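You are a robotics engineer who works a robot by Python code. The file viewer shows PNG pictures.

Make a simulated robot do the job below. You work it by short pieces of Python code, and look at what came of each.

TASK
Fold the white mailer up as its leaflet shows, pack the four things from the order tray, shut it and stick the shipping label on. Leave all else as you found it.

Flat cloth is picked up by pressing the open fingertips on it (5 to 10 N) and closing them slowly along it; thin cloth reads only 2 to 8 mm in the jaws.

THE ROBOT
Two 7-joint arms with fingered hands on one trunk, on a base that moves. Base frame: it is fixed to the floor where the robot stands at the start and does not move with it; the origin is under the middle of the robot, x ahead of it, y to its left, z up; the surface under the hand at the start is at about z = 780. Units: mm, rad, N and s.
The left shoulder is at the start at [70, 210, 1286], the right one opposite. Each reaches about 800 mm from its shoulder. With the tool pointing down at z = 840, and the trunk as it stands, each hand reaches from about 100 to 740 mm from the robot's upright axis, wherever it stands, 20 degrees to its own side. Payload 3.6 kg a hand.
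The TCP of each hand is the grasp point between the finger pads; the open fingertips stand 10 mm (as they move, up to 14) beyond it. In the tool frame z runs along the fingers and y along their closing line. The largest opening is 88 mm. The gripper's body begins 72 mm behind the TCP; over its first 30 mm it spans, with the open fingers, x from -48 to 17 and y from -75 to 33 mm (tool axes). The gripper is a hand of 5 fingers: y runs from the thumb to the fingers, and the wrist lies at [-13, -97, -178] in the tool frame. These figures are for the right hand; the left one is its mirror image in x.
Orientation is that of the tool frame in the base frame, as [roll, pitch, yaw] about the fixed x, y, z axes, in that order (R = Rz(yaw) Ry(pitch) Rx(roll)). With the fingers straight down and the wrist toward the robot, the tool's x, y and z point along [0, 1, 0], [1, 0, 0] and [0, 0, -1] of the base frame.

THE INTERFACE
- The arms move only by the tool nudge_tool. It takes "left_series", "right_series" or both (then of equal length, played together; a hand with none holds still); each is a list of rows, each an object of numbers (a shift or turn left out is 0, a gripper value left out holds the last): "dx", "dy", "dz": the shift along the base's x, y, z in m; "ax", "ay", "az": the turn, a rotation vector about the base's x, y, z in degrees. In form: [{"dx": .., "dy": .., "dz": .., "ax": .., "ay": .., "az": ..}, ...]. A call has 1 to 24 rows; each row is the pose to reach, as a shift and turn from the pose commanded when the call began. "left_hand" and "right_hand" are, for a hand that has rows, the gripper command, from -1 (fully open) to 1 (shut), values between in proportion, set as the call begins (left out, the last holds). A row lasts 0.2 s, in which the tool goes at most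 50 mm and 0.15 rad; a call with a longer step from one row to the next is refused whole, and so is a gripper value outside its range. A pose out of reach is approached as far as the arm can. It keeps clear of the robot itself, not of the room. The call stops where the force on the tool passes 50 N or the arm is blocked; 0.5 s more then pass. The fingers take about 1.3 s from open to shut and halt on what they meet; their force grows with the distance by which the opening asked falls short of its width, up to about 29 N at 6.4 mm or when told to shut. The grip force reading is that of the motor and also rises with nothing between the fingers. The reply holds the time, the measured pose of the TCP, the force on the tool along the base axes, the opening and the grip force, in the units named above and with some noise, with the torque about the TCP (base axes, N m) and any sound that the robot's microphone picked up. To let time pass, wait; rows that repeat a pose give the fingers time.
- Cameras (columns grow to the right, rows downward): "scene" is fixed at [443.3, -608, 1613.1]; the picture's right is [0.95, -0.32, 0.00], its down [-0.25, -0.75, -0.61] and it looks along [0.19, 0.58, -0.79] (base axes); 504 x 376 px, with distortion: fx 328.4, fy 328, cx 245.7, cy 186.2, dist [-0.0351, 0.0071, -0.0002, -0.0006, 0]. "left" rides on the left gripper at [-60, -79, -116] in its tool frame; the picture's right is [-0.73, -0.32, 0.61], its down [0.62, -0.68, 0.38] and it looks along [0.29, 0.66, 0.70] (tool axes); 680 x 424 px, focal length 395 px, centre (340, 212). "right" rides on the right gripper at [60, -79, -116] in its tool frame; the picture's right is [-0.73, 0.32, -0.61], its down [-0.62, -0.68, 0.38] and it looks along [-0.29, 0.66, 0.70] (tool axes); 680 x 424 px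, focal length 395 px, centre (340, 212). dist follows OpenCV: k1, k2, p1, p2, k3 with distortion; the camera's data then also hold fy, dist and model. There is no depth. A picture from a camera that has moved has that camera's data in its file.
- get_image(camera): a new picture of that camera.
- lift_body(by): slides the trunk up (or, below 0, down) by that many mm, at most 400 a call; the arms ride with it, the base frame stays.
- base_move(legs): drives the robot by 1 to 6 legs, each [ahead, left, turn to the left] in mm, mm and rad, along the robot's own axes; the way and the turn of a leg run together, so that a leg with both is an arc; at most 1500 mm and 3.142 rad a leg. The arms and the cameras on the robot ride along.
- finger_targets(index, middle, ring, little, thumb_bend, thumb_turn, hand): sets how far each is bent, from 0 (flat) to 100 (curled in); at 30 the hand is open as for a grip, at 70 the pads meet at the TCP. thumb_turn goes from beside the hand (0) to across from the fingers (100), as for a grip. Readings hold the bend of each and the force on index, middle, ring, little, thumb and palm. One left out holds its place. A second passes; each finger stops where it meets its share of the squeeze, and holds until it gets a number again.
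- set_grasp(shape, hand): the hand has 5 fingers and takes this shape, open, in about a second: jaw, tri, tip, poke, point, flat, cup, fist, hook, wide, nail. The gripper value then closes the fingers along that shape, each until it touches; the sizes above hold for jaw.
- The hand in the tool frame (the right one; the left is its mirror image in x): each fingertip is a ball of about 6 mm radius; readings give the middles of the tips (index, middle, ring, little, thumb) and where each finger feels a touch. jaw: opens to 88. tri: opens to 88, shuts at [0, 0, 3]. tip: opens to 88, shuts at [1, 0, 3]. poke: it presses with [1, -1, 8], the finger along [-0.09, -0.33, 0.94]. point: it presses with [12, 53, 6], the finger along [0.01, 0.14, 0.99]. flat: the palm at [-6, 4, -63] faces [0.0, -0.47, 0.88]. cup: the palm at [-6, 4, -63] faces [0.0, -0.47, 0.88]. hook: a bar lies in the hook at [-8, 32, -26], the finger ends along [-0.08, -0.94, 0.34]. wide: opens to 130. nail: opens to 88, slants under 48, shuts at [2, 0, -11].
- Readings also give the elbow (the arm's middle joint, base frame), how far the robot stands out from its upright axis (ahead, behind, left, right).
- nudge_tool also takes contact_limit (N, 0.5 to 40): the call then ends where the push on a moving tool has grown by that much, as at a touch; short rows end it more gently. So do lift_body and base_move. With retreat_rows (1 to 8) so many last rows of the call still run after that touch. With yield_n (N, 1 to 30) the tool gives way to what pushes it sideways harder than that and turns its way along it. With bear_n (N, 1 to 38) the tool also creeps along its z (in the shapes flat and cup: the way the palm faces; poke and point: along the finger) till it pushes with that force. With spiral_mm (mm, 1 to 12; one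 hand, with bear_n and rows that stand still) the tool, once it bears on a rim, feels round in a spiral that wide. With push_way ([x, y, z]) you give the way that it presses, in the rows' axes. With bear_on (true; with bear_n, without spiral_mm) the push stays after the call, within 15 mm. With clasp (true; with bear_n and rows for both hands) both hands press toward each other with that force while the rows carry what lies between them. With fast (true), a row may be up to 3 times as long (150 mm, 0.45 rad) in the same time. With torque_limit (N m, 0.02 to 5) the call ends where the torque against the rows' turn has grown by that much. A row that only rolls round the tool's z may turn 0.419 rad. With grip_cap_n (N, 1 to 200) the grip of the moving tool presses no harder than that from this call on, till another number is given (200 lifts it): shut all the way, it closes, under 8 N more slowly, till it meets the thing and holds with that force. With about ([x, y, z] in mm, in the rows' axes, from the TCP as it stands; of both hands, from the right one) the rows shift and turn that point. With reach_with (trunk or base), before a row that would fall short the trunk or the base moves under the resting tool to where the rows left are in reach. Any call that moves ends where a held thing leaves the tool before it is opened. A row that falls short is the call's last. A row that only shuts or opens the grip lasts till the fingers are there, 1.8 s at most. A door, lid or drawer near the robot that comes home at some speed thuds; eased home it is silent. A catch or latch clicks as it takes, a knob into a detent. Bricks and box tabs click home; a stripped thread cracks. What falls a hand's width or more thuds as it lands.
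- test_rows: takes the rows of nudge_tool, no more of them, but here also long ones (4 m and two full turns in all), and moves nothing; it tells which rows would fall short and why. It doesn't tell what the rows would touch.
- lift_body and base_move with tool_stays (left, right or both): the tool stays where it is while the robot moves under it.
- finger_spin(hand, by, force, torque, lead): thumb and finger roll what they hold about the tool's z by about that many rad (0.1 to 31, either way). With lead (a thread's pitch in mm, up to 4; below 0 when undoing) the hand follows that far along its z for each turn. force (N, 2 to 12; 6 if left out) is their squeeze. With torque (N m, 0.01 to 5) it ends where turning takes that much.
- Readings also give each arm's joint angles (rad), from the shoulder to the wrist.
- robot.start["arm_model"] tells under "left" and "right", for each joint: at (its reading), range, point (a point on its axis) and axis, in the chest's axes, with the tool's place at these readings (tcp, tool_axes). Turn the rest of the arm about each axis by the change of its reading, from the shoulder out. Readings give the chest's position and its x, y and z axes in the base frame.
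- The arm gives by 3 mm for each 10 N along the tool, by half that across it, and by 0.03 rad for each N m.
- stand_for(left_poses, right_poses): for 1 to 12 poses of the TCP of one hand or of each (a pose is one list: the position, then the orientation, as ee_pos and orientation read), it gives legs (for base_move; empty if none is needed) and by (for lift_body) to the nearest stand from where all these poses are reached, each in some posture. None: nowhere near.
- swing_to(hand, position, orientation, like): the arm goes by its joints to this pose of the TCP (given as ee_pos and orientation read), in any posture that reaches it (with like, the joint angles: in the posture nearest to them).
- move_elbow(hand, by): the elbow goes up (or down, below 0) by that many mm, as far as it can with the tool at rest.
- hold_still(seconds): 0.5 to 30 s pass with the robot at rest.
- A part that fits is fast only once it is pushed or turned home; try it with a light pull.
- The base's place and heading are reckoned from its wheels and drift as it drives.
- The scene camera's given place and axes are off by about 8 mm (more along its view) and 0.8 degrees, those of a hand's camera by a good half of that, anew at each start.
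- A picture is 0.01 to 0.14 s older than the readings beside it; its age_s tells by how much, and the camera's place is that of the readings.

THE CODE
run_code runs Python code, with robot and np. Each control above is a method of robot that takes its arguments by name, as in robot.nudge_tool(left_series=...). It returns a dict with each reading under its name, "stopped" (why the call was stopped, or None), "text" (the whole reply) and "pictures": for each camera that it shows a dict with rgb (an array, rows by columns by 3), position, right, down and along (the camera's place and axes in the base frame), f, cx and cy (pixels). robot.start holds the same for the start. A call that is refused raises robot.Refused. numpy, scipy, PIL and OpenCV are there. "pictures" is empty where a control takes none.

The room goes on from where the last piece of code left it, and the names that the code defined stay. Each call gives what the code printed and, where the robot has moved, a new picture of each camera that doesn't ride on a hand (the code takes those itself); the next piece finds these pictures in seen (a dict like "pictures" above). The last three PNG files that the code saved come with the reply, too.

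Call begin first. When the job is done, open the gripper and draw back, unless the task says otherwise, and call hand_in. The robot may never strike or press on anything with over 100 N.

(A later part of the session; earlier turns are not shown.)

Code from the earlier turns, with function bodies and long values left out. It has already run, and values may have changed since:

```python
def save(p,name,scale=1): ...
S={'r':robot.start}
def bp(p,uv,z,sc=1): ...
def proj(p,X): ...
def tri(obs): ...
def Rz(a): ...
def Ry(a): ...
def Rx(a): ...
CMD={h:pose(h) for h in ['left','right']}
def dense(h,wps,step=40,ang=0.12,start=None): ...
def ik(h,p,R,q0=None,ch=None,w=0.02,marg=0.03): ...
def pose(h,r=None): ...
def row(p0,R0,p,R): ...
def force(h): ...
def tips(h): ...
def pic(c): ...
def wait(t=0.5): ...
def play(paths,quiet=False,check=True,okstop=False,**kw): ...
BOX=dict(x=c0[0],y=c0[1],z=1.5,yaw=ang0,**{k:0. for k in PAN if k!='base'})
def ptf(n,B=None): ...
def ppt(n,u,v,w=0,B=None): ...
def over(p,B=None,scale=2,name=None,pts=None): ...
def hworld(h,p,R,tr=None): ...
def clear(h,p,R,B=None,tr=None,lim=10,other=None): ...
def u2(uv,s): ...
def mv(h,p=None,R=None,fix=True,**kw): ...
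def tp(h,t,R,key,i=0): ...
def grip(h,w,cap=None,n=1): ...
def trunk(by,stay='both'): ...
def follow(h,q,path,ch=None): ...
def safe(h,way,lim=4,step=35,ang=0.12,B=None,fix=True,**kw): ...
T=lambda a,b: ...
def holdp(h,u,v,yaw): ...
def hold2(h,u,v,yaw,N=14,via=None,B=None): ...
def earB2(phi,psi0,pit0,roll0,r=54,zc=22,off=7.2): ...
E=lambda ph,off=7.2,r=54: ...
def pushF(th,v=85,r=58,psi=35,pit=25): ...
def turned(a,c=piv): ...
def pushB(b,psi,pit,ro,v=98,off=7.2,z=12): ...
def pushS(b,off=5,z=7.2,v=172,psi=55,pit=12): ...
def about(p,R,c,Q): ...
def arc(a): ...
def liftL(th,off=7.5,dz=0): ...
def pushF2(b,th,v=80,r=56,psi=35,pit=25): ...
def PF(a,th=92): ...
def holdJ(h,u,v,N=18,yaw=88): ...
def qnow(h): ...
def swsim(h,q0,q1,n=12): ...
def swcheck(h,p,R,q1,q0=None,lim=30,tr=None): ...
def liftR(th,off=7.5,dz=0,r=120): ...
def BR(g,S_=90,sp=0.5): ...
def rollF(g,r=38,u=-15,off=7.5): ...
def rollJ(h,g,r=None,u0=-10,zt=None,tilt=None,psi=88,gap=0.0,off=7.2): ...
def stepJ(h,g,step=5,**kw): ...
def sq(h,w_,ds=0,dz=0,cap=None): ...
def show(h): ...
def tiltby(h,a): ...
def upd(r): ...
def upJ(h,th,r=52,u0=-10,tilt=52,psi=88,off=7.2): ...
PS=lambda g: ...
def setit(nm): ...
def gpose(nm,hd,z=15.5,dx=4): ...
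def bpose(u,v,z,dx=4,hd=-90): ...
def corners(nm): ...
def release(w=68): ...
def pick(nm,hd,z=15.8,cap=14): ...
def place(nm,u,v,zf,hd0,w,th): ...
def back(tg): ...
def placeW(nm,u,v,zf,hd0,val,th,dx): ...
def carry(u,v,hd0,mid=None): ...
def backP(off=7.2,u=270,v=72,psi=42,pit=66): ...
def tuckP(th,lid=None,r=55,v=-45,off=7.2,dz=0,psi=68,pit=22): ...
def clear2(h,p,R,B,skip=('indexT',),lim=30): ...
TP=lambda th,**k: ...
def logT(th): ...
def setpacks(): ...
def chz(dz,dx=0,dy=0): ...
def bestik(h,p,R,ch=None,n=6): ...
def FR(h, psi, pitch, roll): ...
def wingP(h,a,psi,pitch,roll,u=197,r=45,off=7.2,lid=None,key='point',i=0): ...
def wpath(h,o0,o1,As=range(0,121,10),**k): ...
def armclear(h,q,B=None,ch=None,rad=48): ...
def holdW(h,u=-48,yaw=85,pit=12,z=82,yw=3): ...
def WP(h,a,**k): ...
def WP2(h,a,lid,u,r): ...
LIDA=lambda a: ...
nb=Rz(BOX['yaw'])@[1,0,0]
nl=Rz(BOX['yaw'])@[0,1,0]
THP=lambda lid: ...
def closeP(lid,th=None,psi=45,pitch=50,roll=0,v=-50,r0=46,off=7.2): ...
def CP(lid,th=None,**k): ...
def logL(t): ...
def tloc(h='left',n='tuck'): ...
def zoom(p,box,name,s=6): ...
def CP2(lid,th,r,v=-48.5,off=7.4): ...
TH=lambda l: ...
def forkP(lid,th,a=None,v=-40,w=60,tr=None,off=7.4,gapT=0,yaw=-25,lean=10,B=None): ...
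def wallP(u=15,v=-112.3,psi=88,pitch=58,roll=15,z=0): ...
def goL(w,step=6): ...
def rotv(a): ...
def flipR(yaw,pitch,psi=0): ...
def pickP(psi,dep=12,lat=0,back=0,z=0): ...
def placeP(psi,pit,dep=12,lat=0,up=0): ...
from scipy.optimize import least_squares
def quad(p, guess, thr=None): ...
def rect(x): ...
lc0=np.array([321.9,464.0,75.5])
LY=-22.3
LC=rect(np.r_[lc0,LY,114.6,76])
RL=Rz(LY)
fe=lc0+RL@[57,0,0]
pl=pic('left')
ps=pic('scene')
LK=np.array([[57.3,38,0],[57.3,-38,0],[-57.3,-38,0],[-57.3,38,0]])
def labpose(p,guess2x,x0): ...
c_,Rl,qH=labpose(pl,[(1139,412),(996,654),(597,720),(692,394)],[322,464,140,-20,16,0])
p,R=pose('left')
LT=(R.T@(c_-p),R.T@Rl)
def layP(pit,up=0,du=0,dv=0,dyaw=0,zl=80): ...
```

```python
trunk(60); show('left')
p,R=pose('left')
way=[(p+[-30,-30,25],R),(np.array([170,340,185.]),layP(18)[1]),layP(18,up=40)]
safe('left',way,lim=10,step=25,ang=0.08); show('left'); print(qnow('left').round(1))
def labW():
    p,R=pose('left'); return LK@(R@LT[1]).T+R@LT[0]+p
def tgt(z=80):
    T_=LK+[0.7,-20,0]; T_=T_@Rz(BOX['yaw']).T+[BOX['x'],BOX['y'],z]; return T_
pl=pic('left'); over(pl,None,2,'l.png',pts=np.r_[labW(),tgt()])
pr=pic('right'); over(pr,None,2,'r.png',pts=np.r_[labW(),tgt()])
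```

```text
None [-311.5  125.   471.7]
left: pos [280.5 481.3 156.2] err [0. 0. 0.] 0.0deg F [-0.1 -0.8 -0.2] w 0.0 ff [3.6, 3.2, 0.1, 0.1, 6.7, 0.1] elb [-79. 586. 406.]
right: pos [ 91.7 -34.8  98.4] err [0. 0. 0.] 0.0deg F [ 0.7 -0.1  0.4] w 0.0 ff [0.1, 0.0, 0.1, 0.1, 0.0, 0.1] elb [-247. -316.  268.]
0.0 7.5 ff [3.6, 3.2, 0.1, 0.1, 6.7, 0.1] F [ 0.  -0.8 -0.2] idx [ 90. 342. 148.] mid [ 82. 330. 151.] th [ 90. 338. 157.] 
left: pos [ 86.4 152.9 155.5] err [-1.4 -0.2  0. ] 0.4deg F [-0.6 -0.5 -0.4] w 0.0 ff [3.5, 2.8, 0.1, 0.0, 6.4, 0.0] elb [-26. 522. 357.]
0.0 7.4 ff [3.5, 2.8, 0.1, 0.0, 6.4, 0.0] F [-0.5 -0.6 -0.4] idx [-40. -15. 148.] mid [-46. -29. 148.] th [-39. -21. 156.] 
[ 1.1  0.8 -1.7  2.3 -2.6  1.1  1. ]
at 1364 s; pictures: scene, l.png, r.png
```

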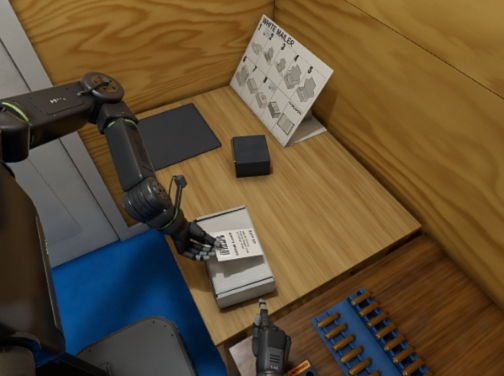

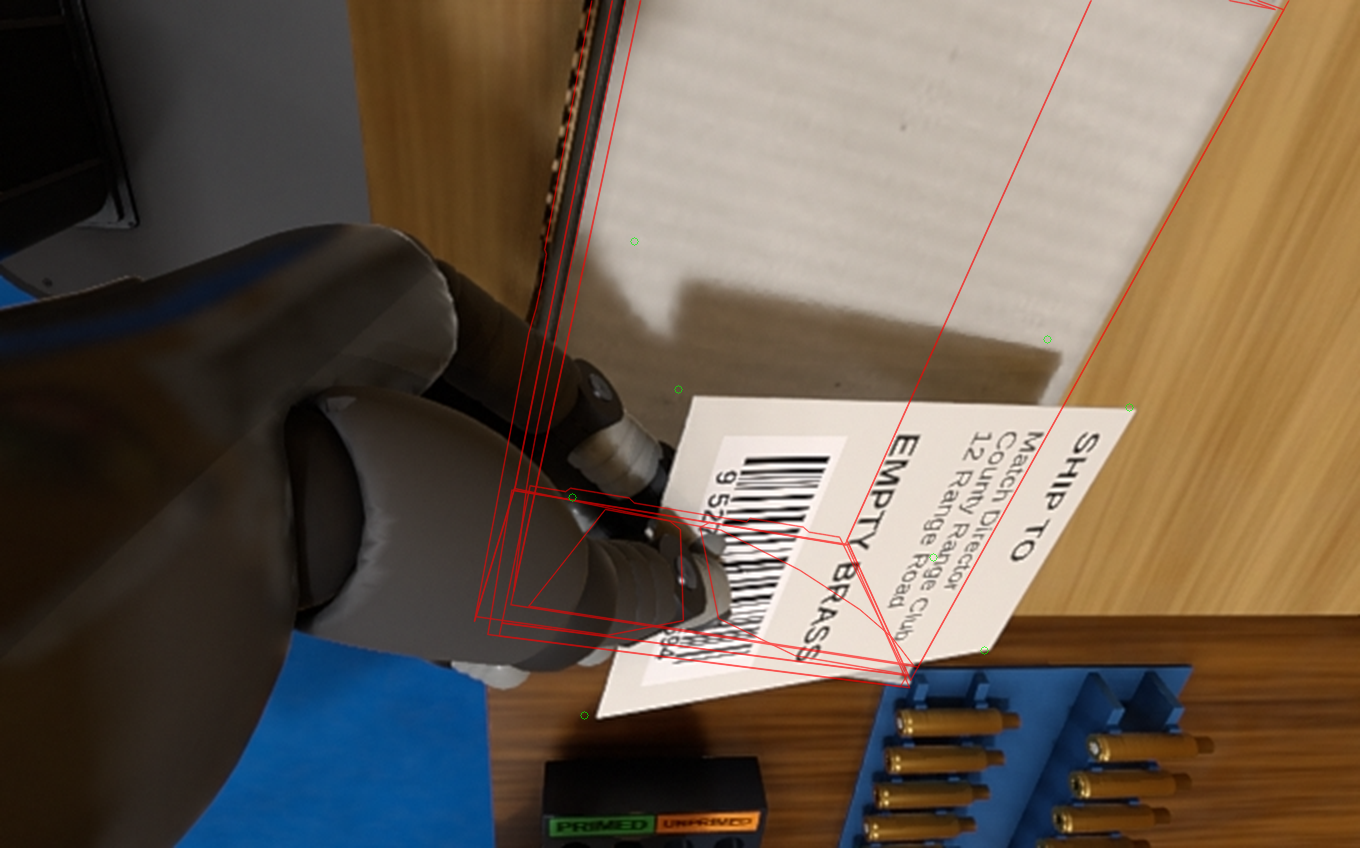

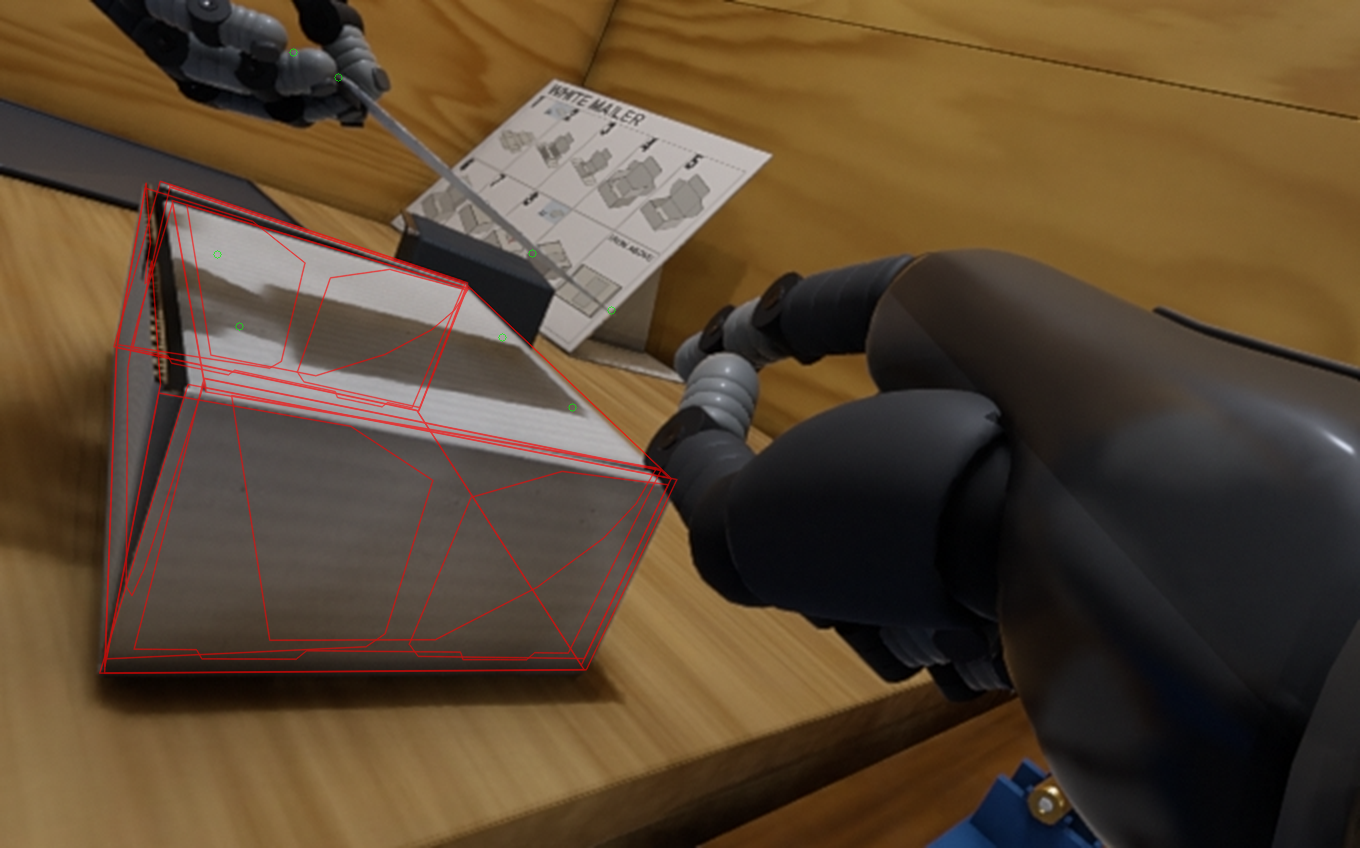

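```python
def pinP(u=44,v=-24,z=90,psi=80,pitch=66,roll=20):
    t=ppt('base',u,v); t[2]=z; return tp('right',t,FR('right',psi,pitch,roll),'point')
print(clear('right',*pinP(z=91),lim=14,other=hworld('left',*layP(16))))
safe('left',[layP(16,up=10)],lim=4,step=10)
way=[pinP(v=-130,z=150),pinP(v=-70,z=140)]
m,Q=follow('right',qnow('right'),dense('right',way+[pinP()],25,0.15,start=pose('right'))); print(m,Q[-1].round(1))
safe('right',way,lim=8)
pl=pic('left'); over(pl,None,2,'l.png',pts=np.r_[labW(),tgt()])
pr=pic('right'); over(pr,None,2,'r.png',pts=np.r_[labW(),tgt()]); save(pr,'r0.png',2)
```

```text
{'lid': ('indexT', 4.1)}
left: pos [ 87.  153.  121.5] err [0. 0. 0.] 0.0deg F [0.1 0.6 0.5] w 0.0 ff [3.4, 2.8, 0.0, 0.0, 6.4, 0.0] elb [-35. 519. 339.]
0.5363132765901186 [ 0.3  0.6 -0.9  1.8  1.  -0.5 -0.2]
right: pos [137.   42.5 118.3] err [-0.9 -0.5 -0.2] 0.3deg F [ 0.4 -0.2  0.4] w 0.0 ff [0.0, 0.0, 0.0, 0.0, 0.1, 0.0] elb [-129. -311.  302.]
at 1369 s; pictures: scene, l.png, r.png, r0.png
```

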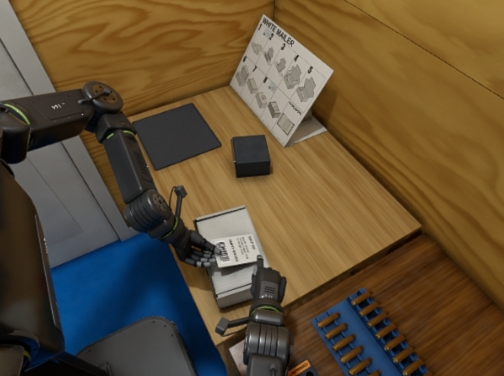

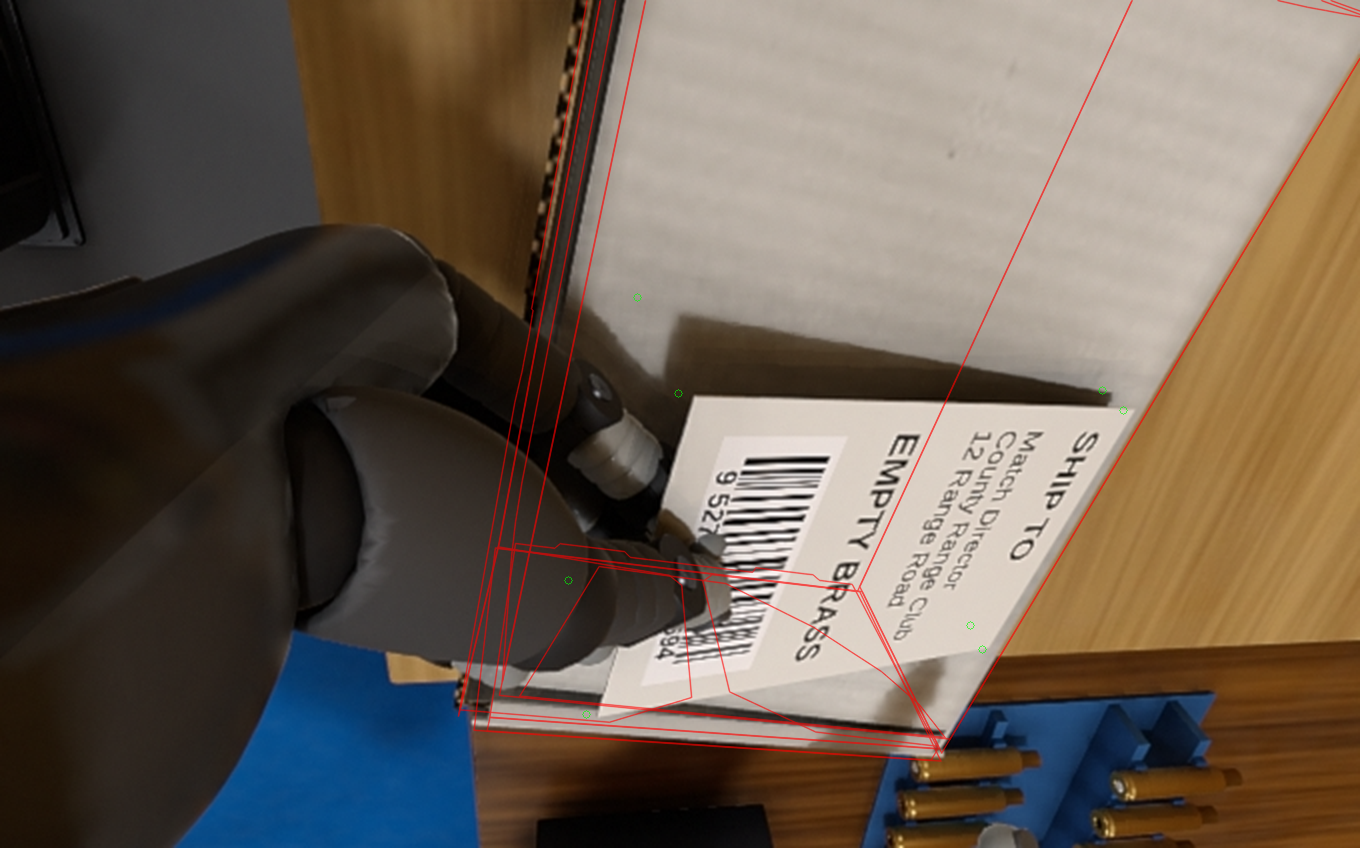

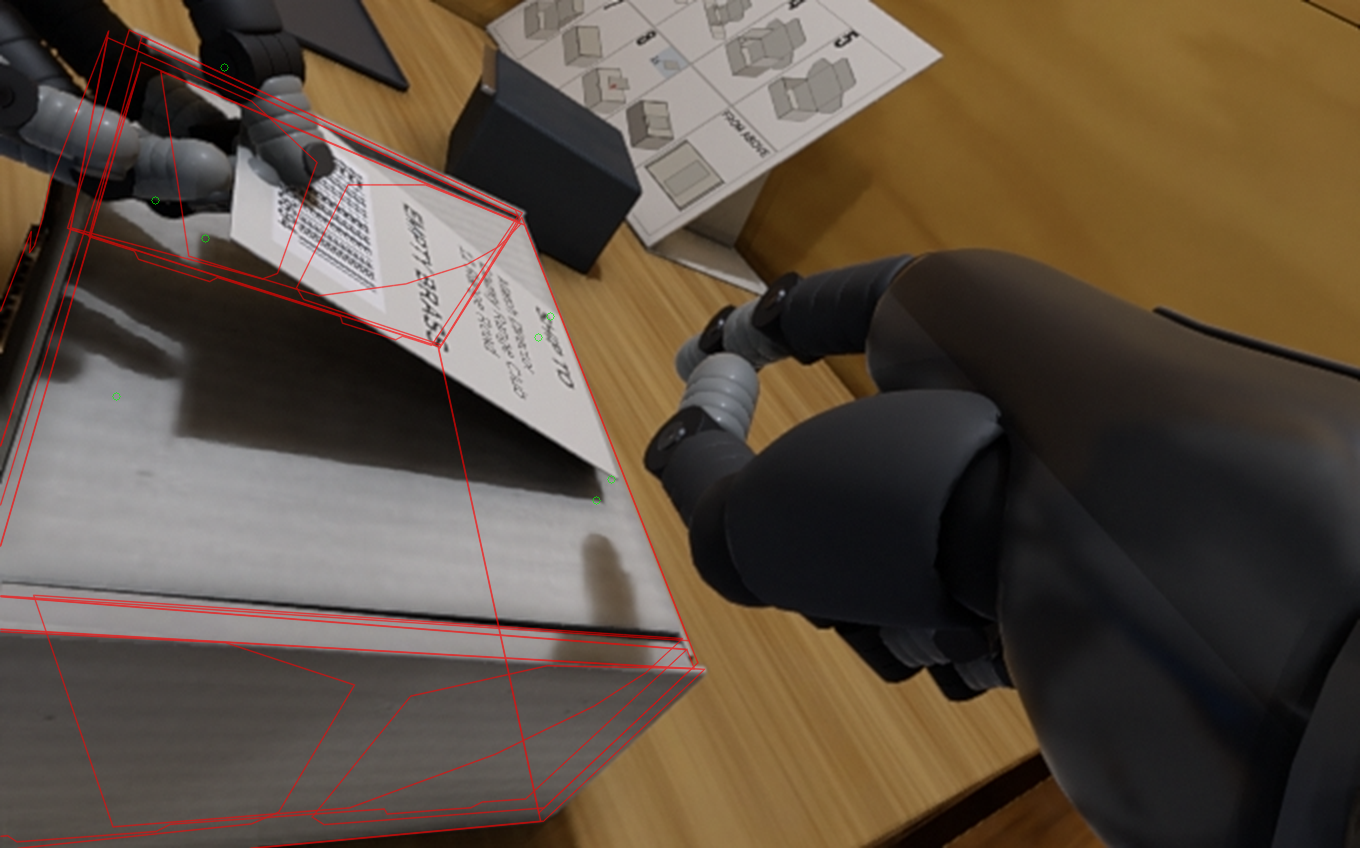

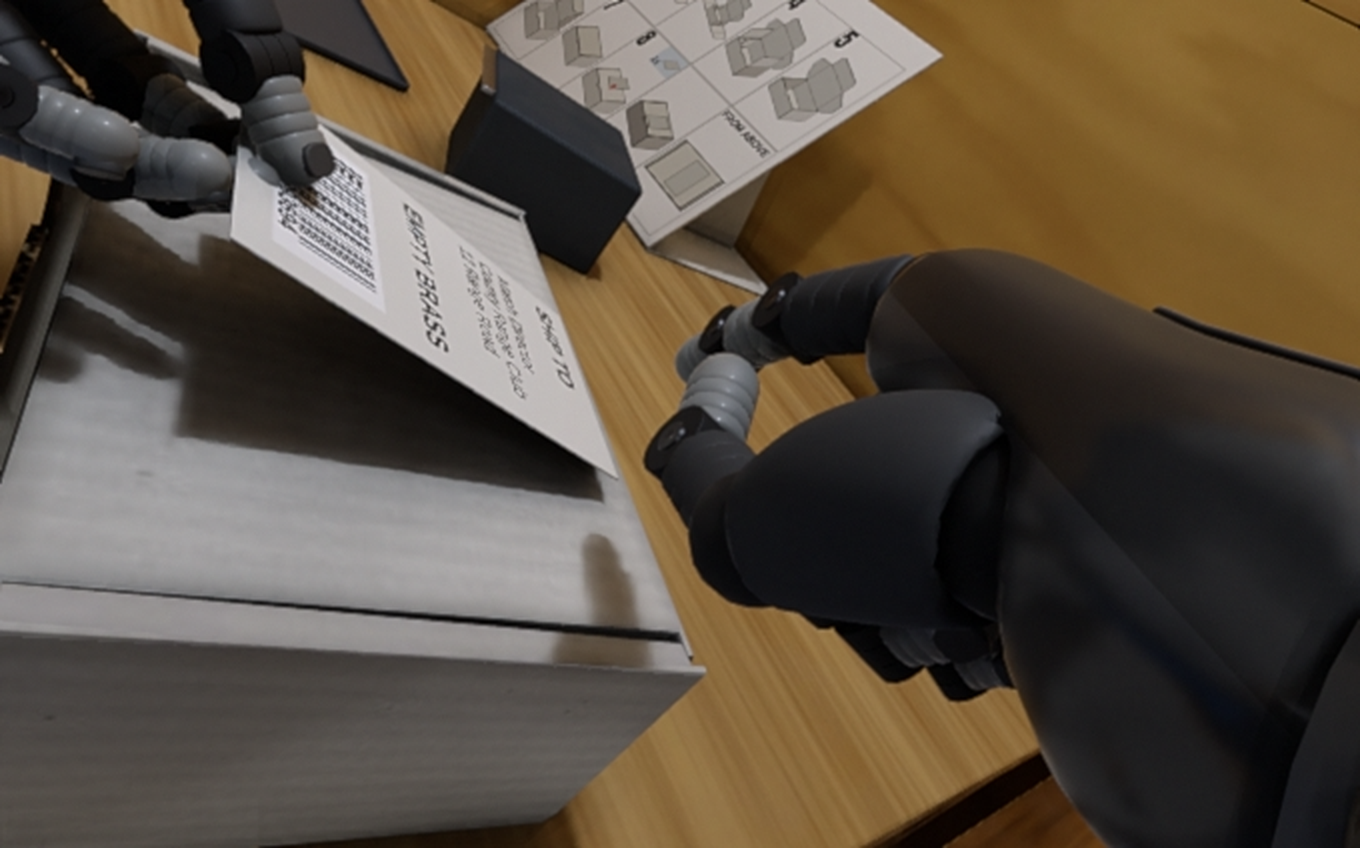

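```python
Rb,tb=ptf('base'); inB=lambda X: ((np.array(X)-tb)@Rb+[0,0,tb[2]]).round(1)
for nm,a,b_ in [('far-right',(992,650),(617,477)),('near-right',(597,718),(231,237)),('far-left',(1135,409),(553,315)),('wall rear corner',(943,760),(705,669)),('lid rear corner',(946,730),(680,633))]:
    t=tri([(pl,u2(a,2)),(pr,u2(b_,2))]); print(nm,inB(t[0] if isinstance(t,tuple) else t),t[1] if isinstance(t,tuple) else '')
print('lid front edge',[inB(bp(pl,q,78,2)) for q in [(622,10),(566,290)]],[inB(bp(pr,q,78,2)) for q in [(85,205),(5,470)]])
print('lid rear edge',[inB(bp(pl,q,80,2)) for q in [(1358,62),(1150,400),(1000,650)]],[inB(bp(pr,q,80,2)) for q in [(525,220),(620,478),(680,628)]])
print('right wall outer',[inB(bp(pr,q,80,2)) for q in [(5,632),(700,672)]], 'left wall outer',[inB(bp(pr,q,80,2)) for q in [(150,36),(524,211)]])
print(inB(labW()))
```

```text
far-right [ 59.3 -57.2  89.7] [0.3, 0.3]
near-right [-50.2 -57.8 122. ] [0.8, 0.8]
far-left [58.7 18.9 90. ] [0.5, 0.5]
wall rear corner [  73.3 -112.3   81.3] [0.2, 0.2]
lid rear corner [  70.5 -101.    79.7] [0.3, 0.3]
lid front edge [array([-70.9,  68.3,  78. ]), array([-71. ,  15.8,  78. ])] [array([-69.8,   8.3,  78. ]), array([-69.4, -79.4,  78. ])]
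lid rear edge [array([72.9, 95.8, 80. ]), array([71.7, 18.1, 80. ]), array([ 71.7, -65.8,  80. ])] [array([ 74.3, 109.8,  80. ]), array([ 70.8, -45.8,  80. ]), array([ 71.4, -99.5,  80. ])]
right wall outer [array([ -64.1, -112. ,   80. ]), array([  72.3, -112.4,   80. ])] left wall outer [array([-66.8, 119. ,  80. ]), array([ 76. , 118.8,  80. ])]
[[ 57.2  17.8  89.6]
 [ 57.2 -58.2  89.1]
 [-53.  -58.4 120.4]
 [-53.   17.6 120.9]]
at 1369 s; pictures: none, as the robot has not moved
```

```python
PL=dict(du=-1.8,dv=0.8)
w0=layP(16,up=0,**PL); wd=(w0[0]-nb*32+nl*10+[0,0,3],w0[1])
print(follow('left',qnow('left'),[w0,wd])[0]); print(robot.test_rows(left_series=[row(*pose('left'),*w0),row(*pose('left'),*wd)])['text'][:200])
mv('left',*layP(16,up=4,**PL),step=4); mv('left',*layP(16,up=0.3,**PL),step=2); show('left')
safe('right',[pinP(u=47,v=-22,z=112),pinP(u=47,v=-22,z=96)],lim=3,step=15)
pl=pic('left'); over(pl,None,2,'l.png')
pr=pic('right'); save(pr,'r.png',2)
```

```text
0.03000000000000025
every row is in reach
left fingertips at the last pose, as now bent (base frame): [[473.0, -247.0, 889.0], [466.0, -260.0, 890.0], [456.0, -270.0, 895.0], [442.0, -276.0, 897.0], [473.0, -253.0, 898.0
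left: pos [ 85.5 154.1 115.5] err [ 0.5 -0.4 -0.5] 0.2deg F [-0.2  0.3  0.5] w 0.0 ff [3.6, 2.7, 0.1, 0.0, 6.3, 0.0] elb [-38. 520. 338.]
left: pos [ 85.9 154.1 112.7] err [ 0.9 -0.4  0.4] 0.3deg F [ 1.1 -0.9  1. ] w 0.0 ff [3.5, 2.8, 0.1, 0.0, 6.3, 0.1] elb [-39. 516. 334.]
0.0 6.6 ff [3.5, 2.8, 0.1, 0.0, 6.3, 0.1] F [ 1.2 -0.7  1. ] idx [-40. -14. 105.] mid [-46. -27. 106.] th [-40. -20. 113.] 
right: pos [151.4  88.1  75.2] err [ 1.5 -1.4  0.7] 0.2deg F [ 0.2 -0.6 -0.3] w 0.0 ff [0.1, 0.0, 0.1, 0.0, 0.1, 0.1] elb [-115. -270.  265.]
at 1375 s; pictures: scene, l.png, r.png
```

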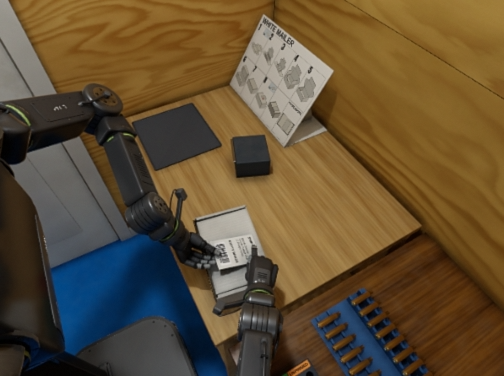

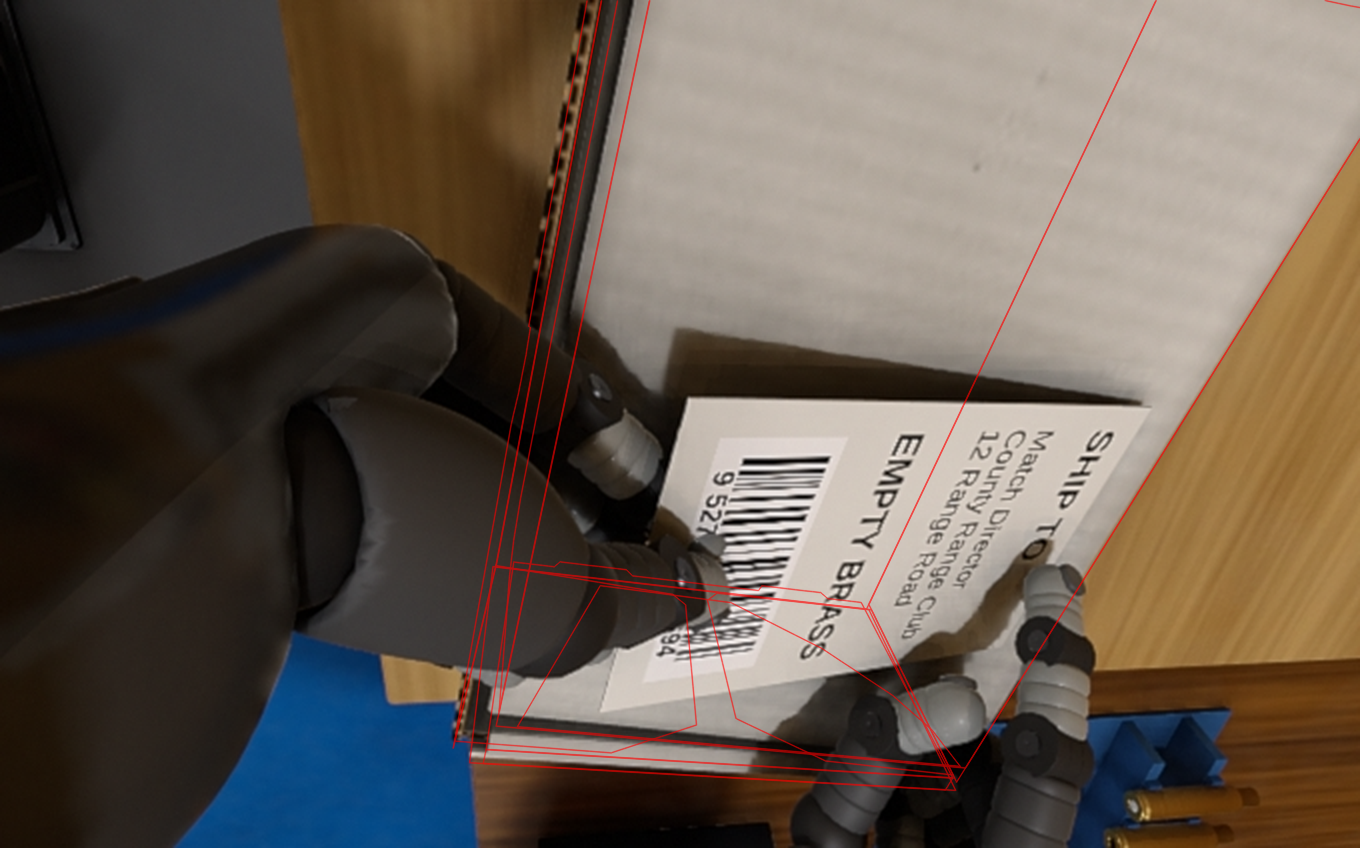

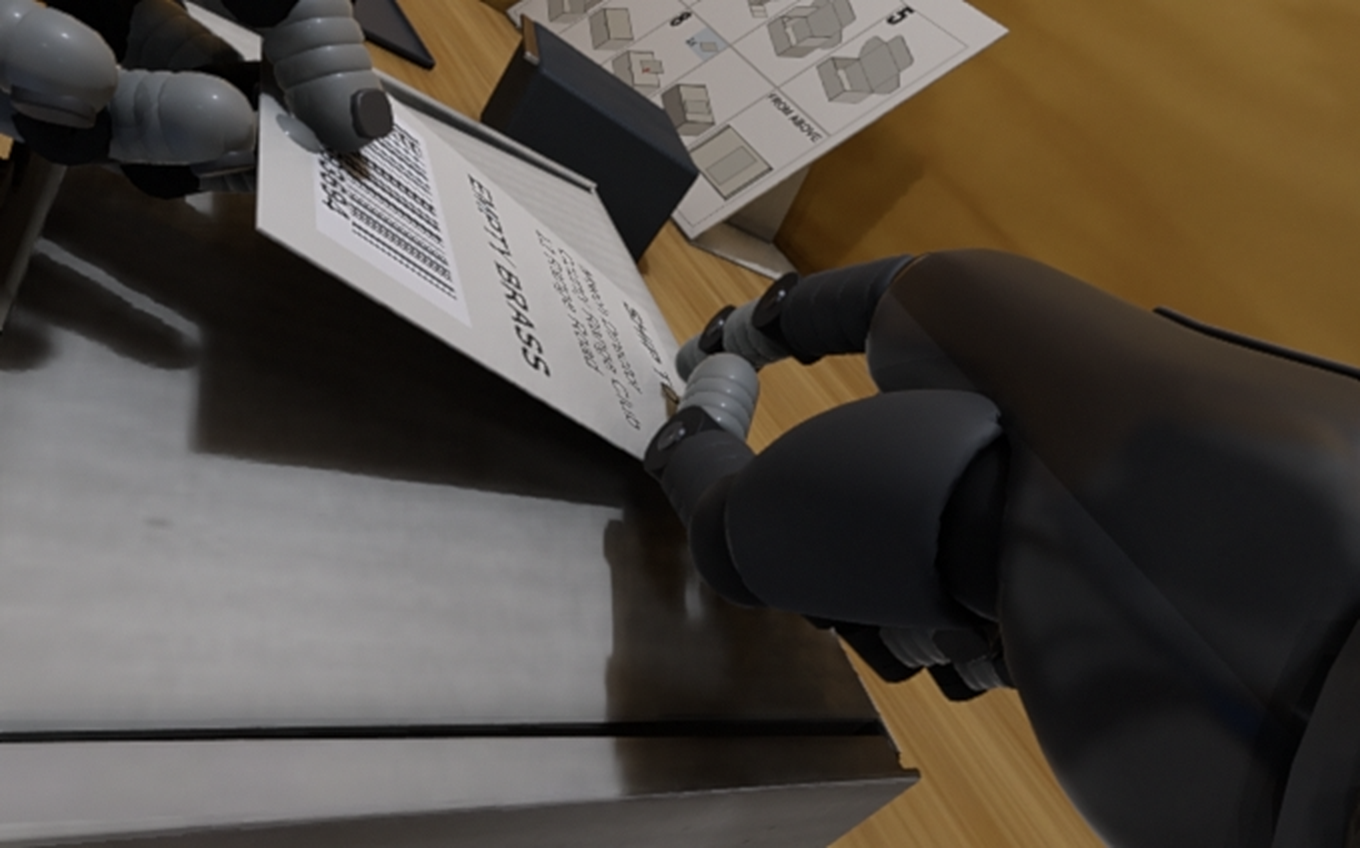

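```python
CMD['right']=pose('right')
for z in (93,91,89.5,88.3,87.2,86.2,85.2,84.2):
    play({'right':[pinP(u=46,v=-21,z=z)]},check=False); wait(0.5); show('right')
    if S['r']['right_finger forces'][0]>1.2: break
show('left')
pl=pic('left'); over(pl,None,2,'l.png')
print([inB(bp(pl,q,80,2)) for q in [(1151,407)]])
```

```text
0.0 0.1 ff [0.0, 0.0, 0.0, 0.0, 0.0, 0.0] F [0.8 0.5 0.3] idx [ 44. -20.  90.] mid [ 30. -95. 109.] th [ 28. -49. 100.] 
0.0 0.0 ff [0.3, 0.0, 0.1, 0.0, 0.3, 0.0] F [ 0.2 -0.6 -0.5] idx [ 45. -19.  90.] mid [ 30. -93. 109.] th [ 28. -47. 100.] 
80.7 0.1 ff [0.5, 0.0, 0.1, 0.0, 2.0, 0.1] F [ 0.4 -0.4  1.5] idx [ 45. -18.  90.] mid [ 30. -94. 106.] th [ 28. -47.  99.] 
80.5 0.1 ff [1.3, 0.0, 0.0, 0.0, 2.5, 0.0] F [1.5 0.5 3.4] idx [ 45. -18.  88.] mid [ 30. -94. 106.] th [ 27. -48.  99.] 
0.0 7.5 ff [4.0, 3.2, 0.0, 0.0, 5.8, 0.0] F [-0.7  0.6 -1. ] idx [-40. -14. 104.] mid [-46. -27. 104.] th [-40. -20. 112.] 
[array([62.1, 19.9, 80. ])]
at 1380 s; pictures: scene, l.png
```

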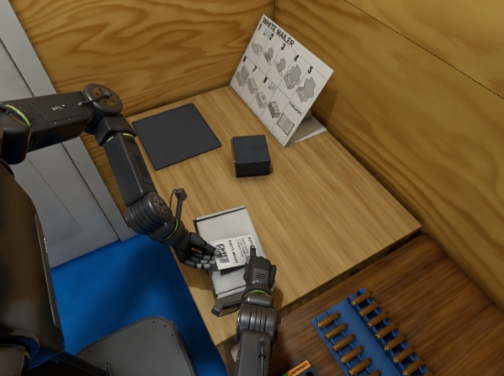

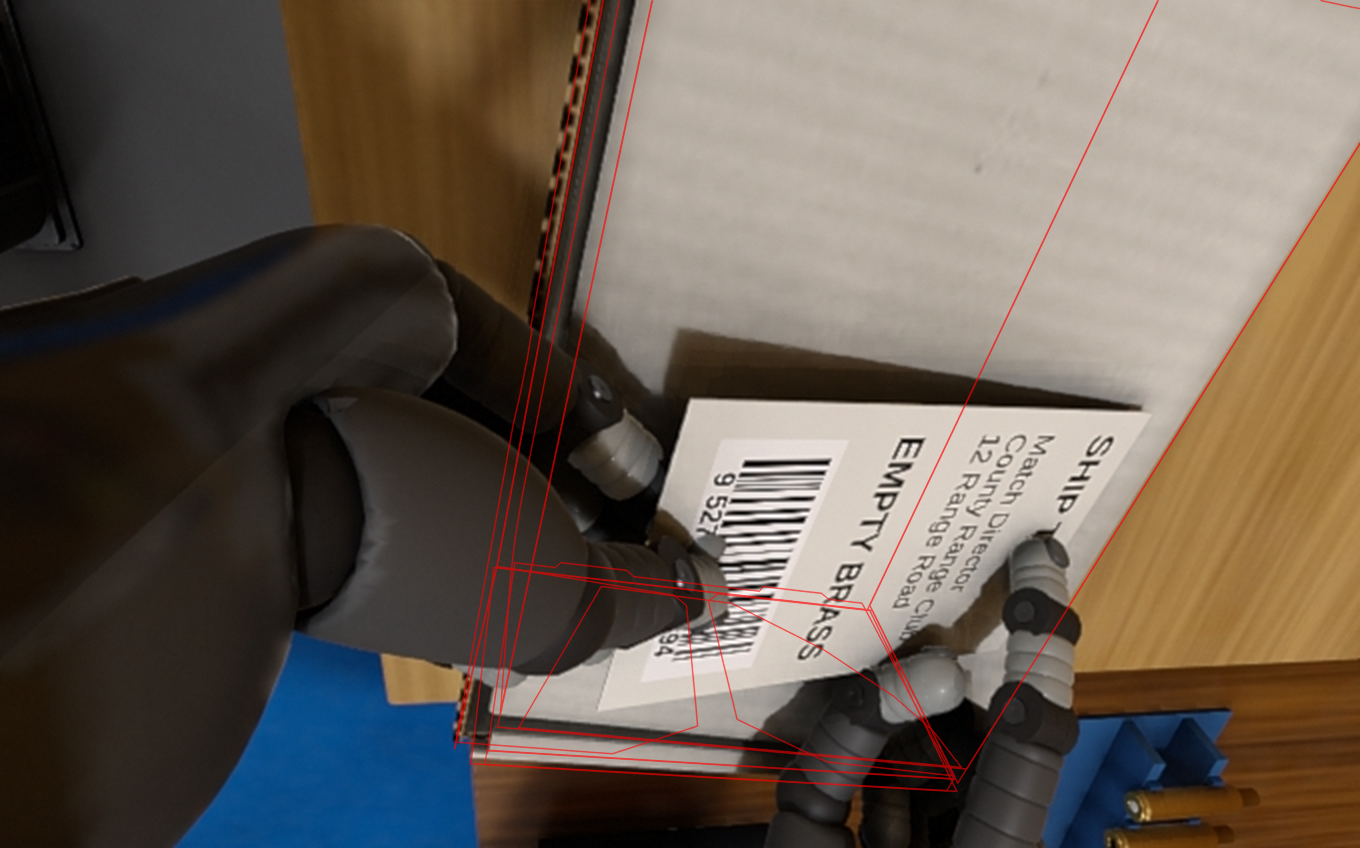

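```python
CMD['left']=pose('left'); p,R=CMD['left']
grip('left',9,n=2); show('left'); show('right')
pl=pic('left'); save(pl,'l0.png',2)
for d_ in (6,12,18,25,34):
    r=play({'left':dense('left',[(p-nb*d_+nl*d_*0.15+[0,0,d_*0.05],R)],4)},okstop=True); logL(d_)
wait(0.5)
pl=pic('left'); over(pl,None,2,'l.png',pts=tgt())
pr=pic('right'); over(pr,None,2,'r.png',pts=tgt())
```

```text
grip left 8.5 0.0 [0.5, 0.1, 0.0, 0.1, 0.1, 0.0] F [ 0.1  0.4 -0.7] 
8.5 0.0 ff [0.5, 0.1, 0.0, 0.1, 0.1, 0.0] F [-0.   0.4 -0.7] idx [-42. -13.  97.] mid [-49. -25.  99.] th [-38. -21. 119.] 
0.0 0.0 ff [0.7, 0.1, 0.0, 0.0, 1.5, 0.0] F [-0.1  0.1  2.1] idx [ 45. -19.  87.] mid [ 31. -95. 106.] th [ 28. -49.  97.] 
6 L [0.0, 0.1, 0.0, 0.1, 0.1] [-0.7 -0.4 -0.4] R [0.4, 0.0, 0.1, 0.0, 0.1] [0.2 0.2 0.3]
12 L [0.1, 0.0, 0.1, 0.0, 0.2] [-0.2 -0.1  0. ] R [0.7, 0.0, 0.0, 0.0, 0.0] [0.5 0.2 0.9]
18 L [0.1, 0.0, 0.1, 0.0, 0.0] [0.6 1.2 1.1] R [0.3, 0.0, 0.1, 0.0, 0.0] [0.3 0.  0.4]
25 L [0.0, 0.0, 0.1, 0.0, 0.0] [-0.6 -0.6  1. ] R [0.0, 0.1, 0.0, 0.0, 0.0] [ 0.1  0.7 -0.3]
Traceback (most recent call last):
  File "code274", line 5, in <module>
    r=play({'left':dense('left',[(p-nb*d_+nl*d_*0.15+[0,0,d_*0.05],R)],4)},okstop=True); logL(d_)
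  File "code23", line 15, in play
    if 'fall short' in t: raise Short(t.split('\nleft fingertips')[0].split('\nright fingertips')[0])
                          ^^^^^^^^^^^^^^^^^^^^^^^^^^^^^^^^^^^^^^^^^^^^^^^^^^^^^^^^^^^^^^^^^^^^^^^^^^^
Short: left hand would fall short: row 3 (row 3: joint 5 at its end (1 is at the shoulder); short by 4.0 mm and 0.0 rad; another posture of the arm reaches the last pose; with reach_with the robot looks for a place from which the rows are in reach)
at 1386 s; pictures: scene, l0.png
```

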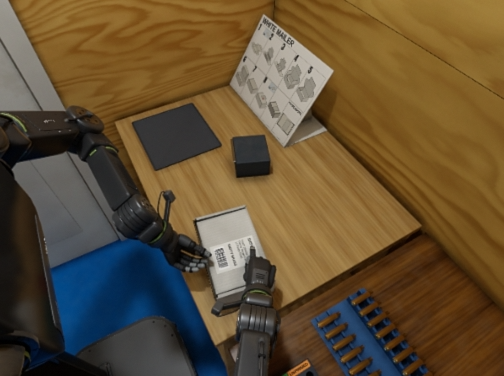

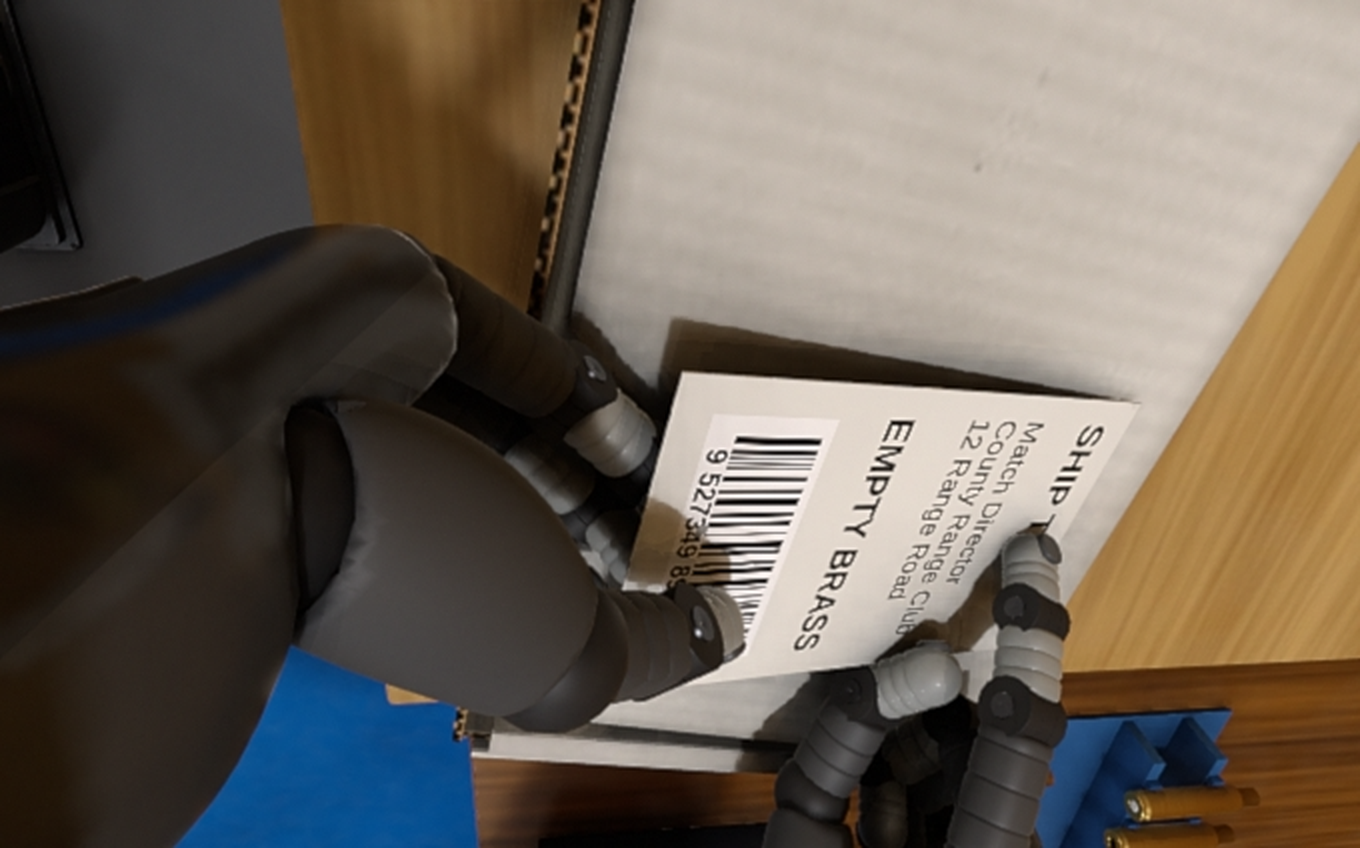

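```python
show('left'); show('right')
pl=pic('left'); over(pl,None,2,'l.png',pts=tgt())
pr=pic('right'); over(pr,None,2,'r.png',pts=tgt())
ps=pic('scene'); zoom(ps,(170,190,320,320),'z1.png',7)
```

```text
9.5 0.0 ff [0.0, 0.0, 0.1, 0.0, 0.0, 0.0] F [-0.6 -0.6  1. ] idx [-68. -10. 101.] mid [-75. -22.  99.] th [-65. -19. 120.] 
0.0 0.0 ff [0.0, 0.1, 0.0, 0.0, 0.0, 0.0] F [ 0.1  0.7 -0.3] idx [ 45. -20.  87.] mid [ 31. -95. 106.] th [ 28. -48.  97.]
at 1386 s; pictures: l.png, r.png, z1.png
```

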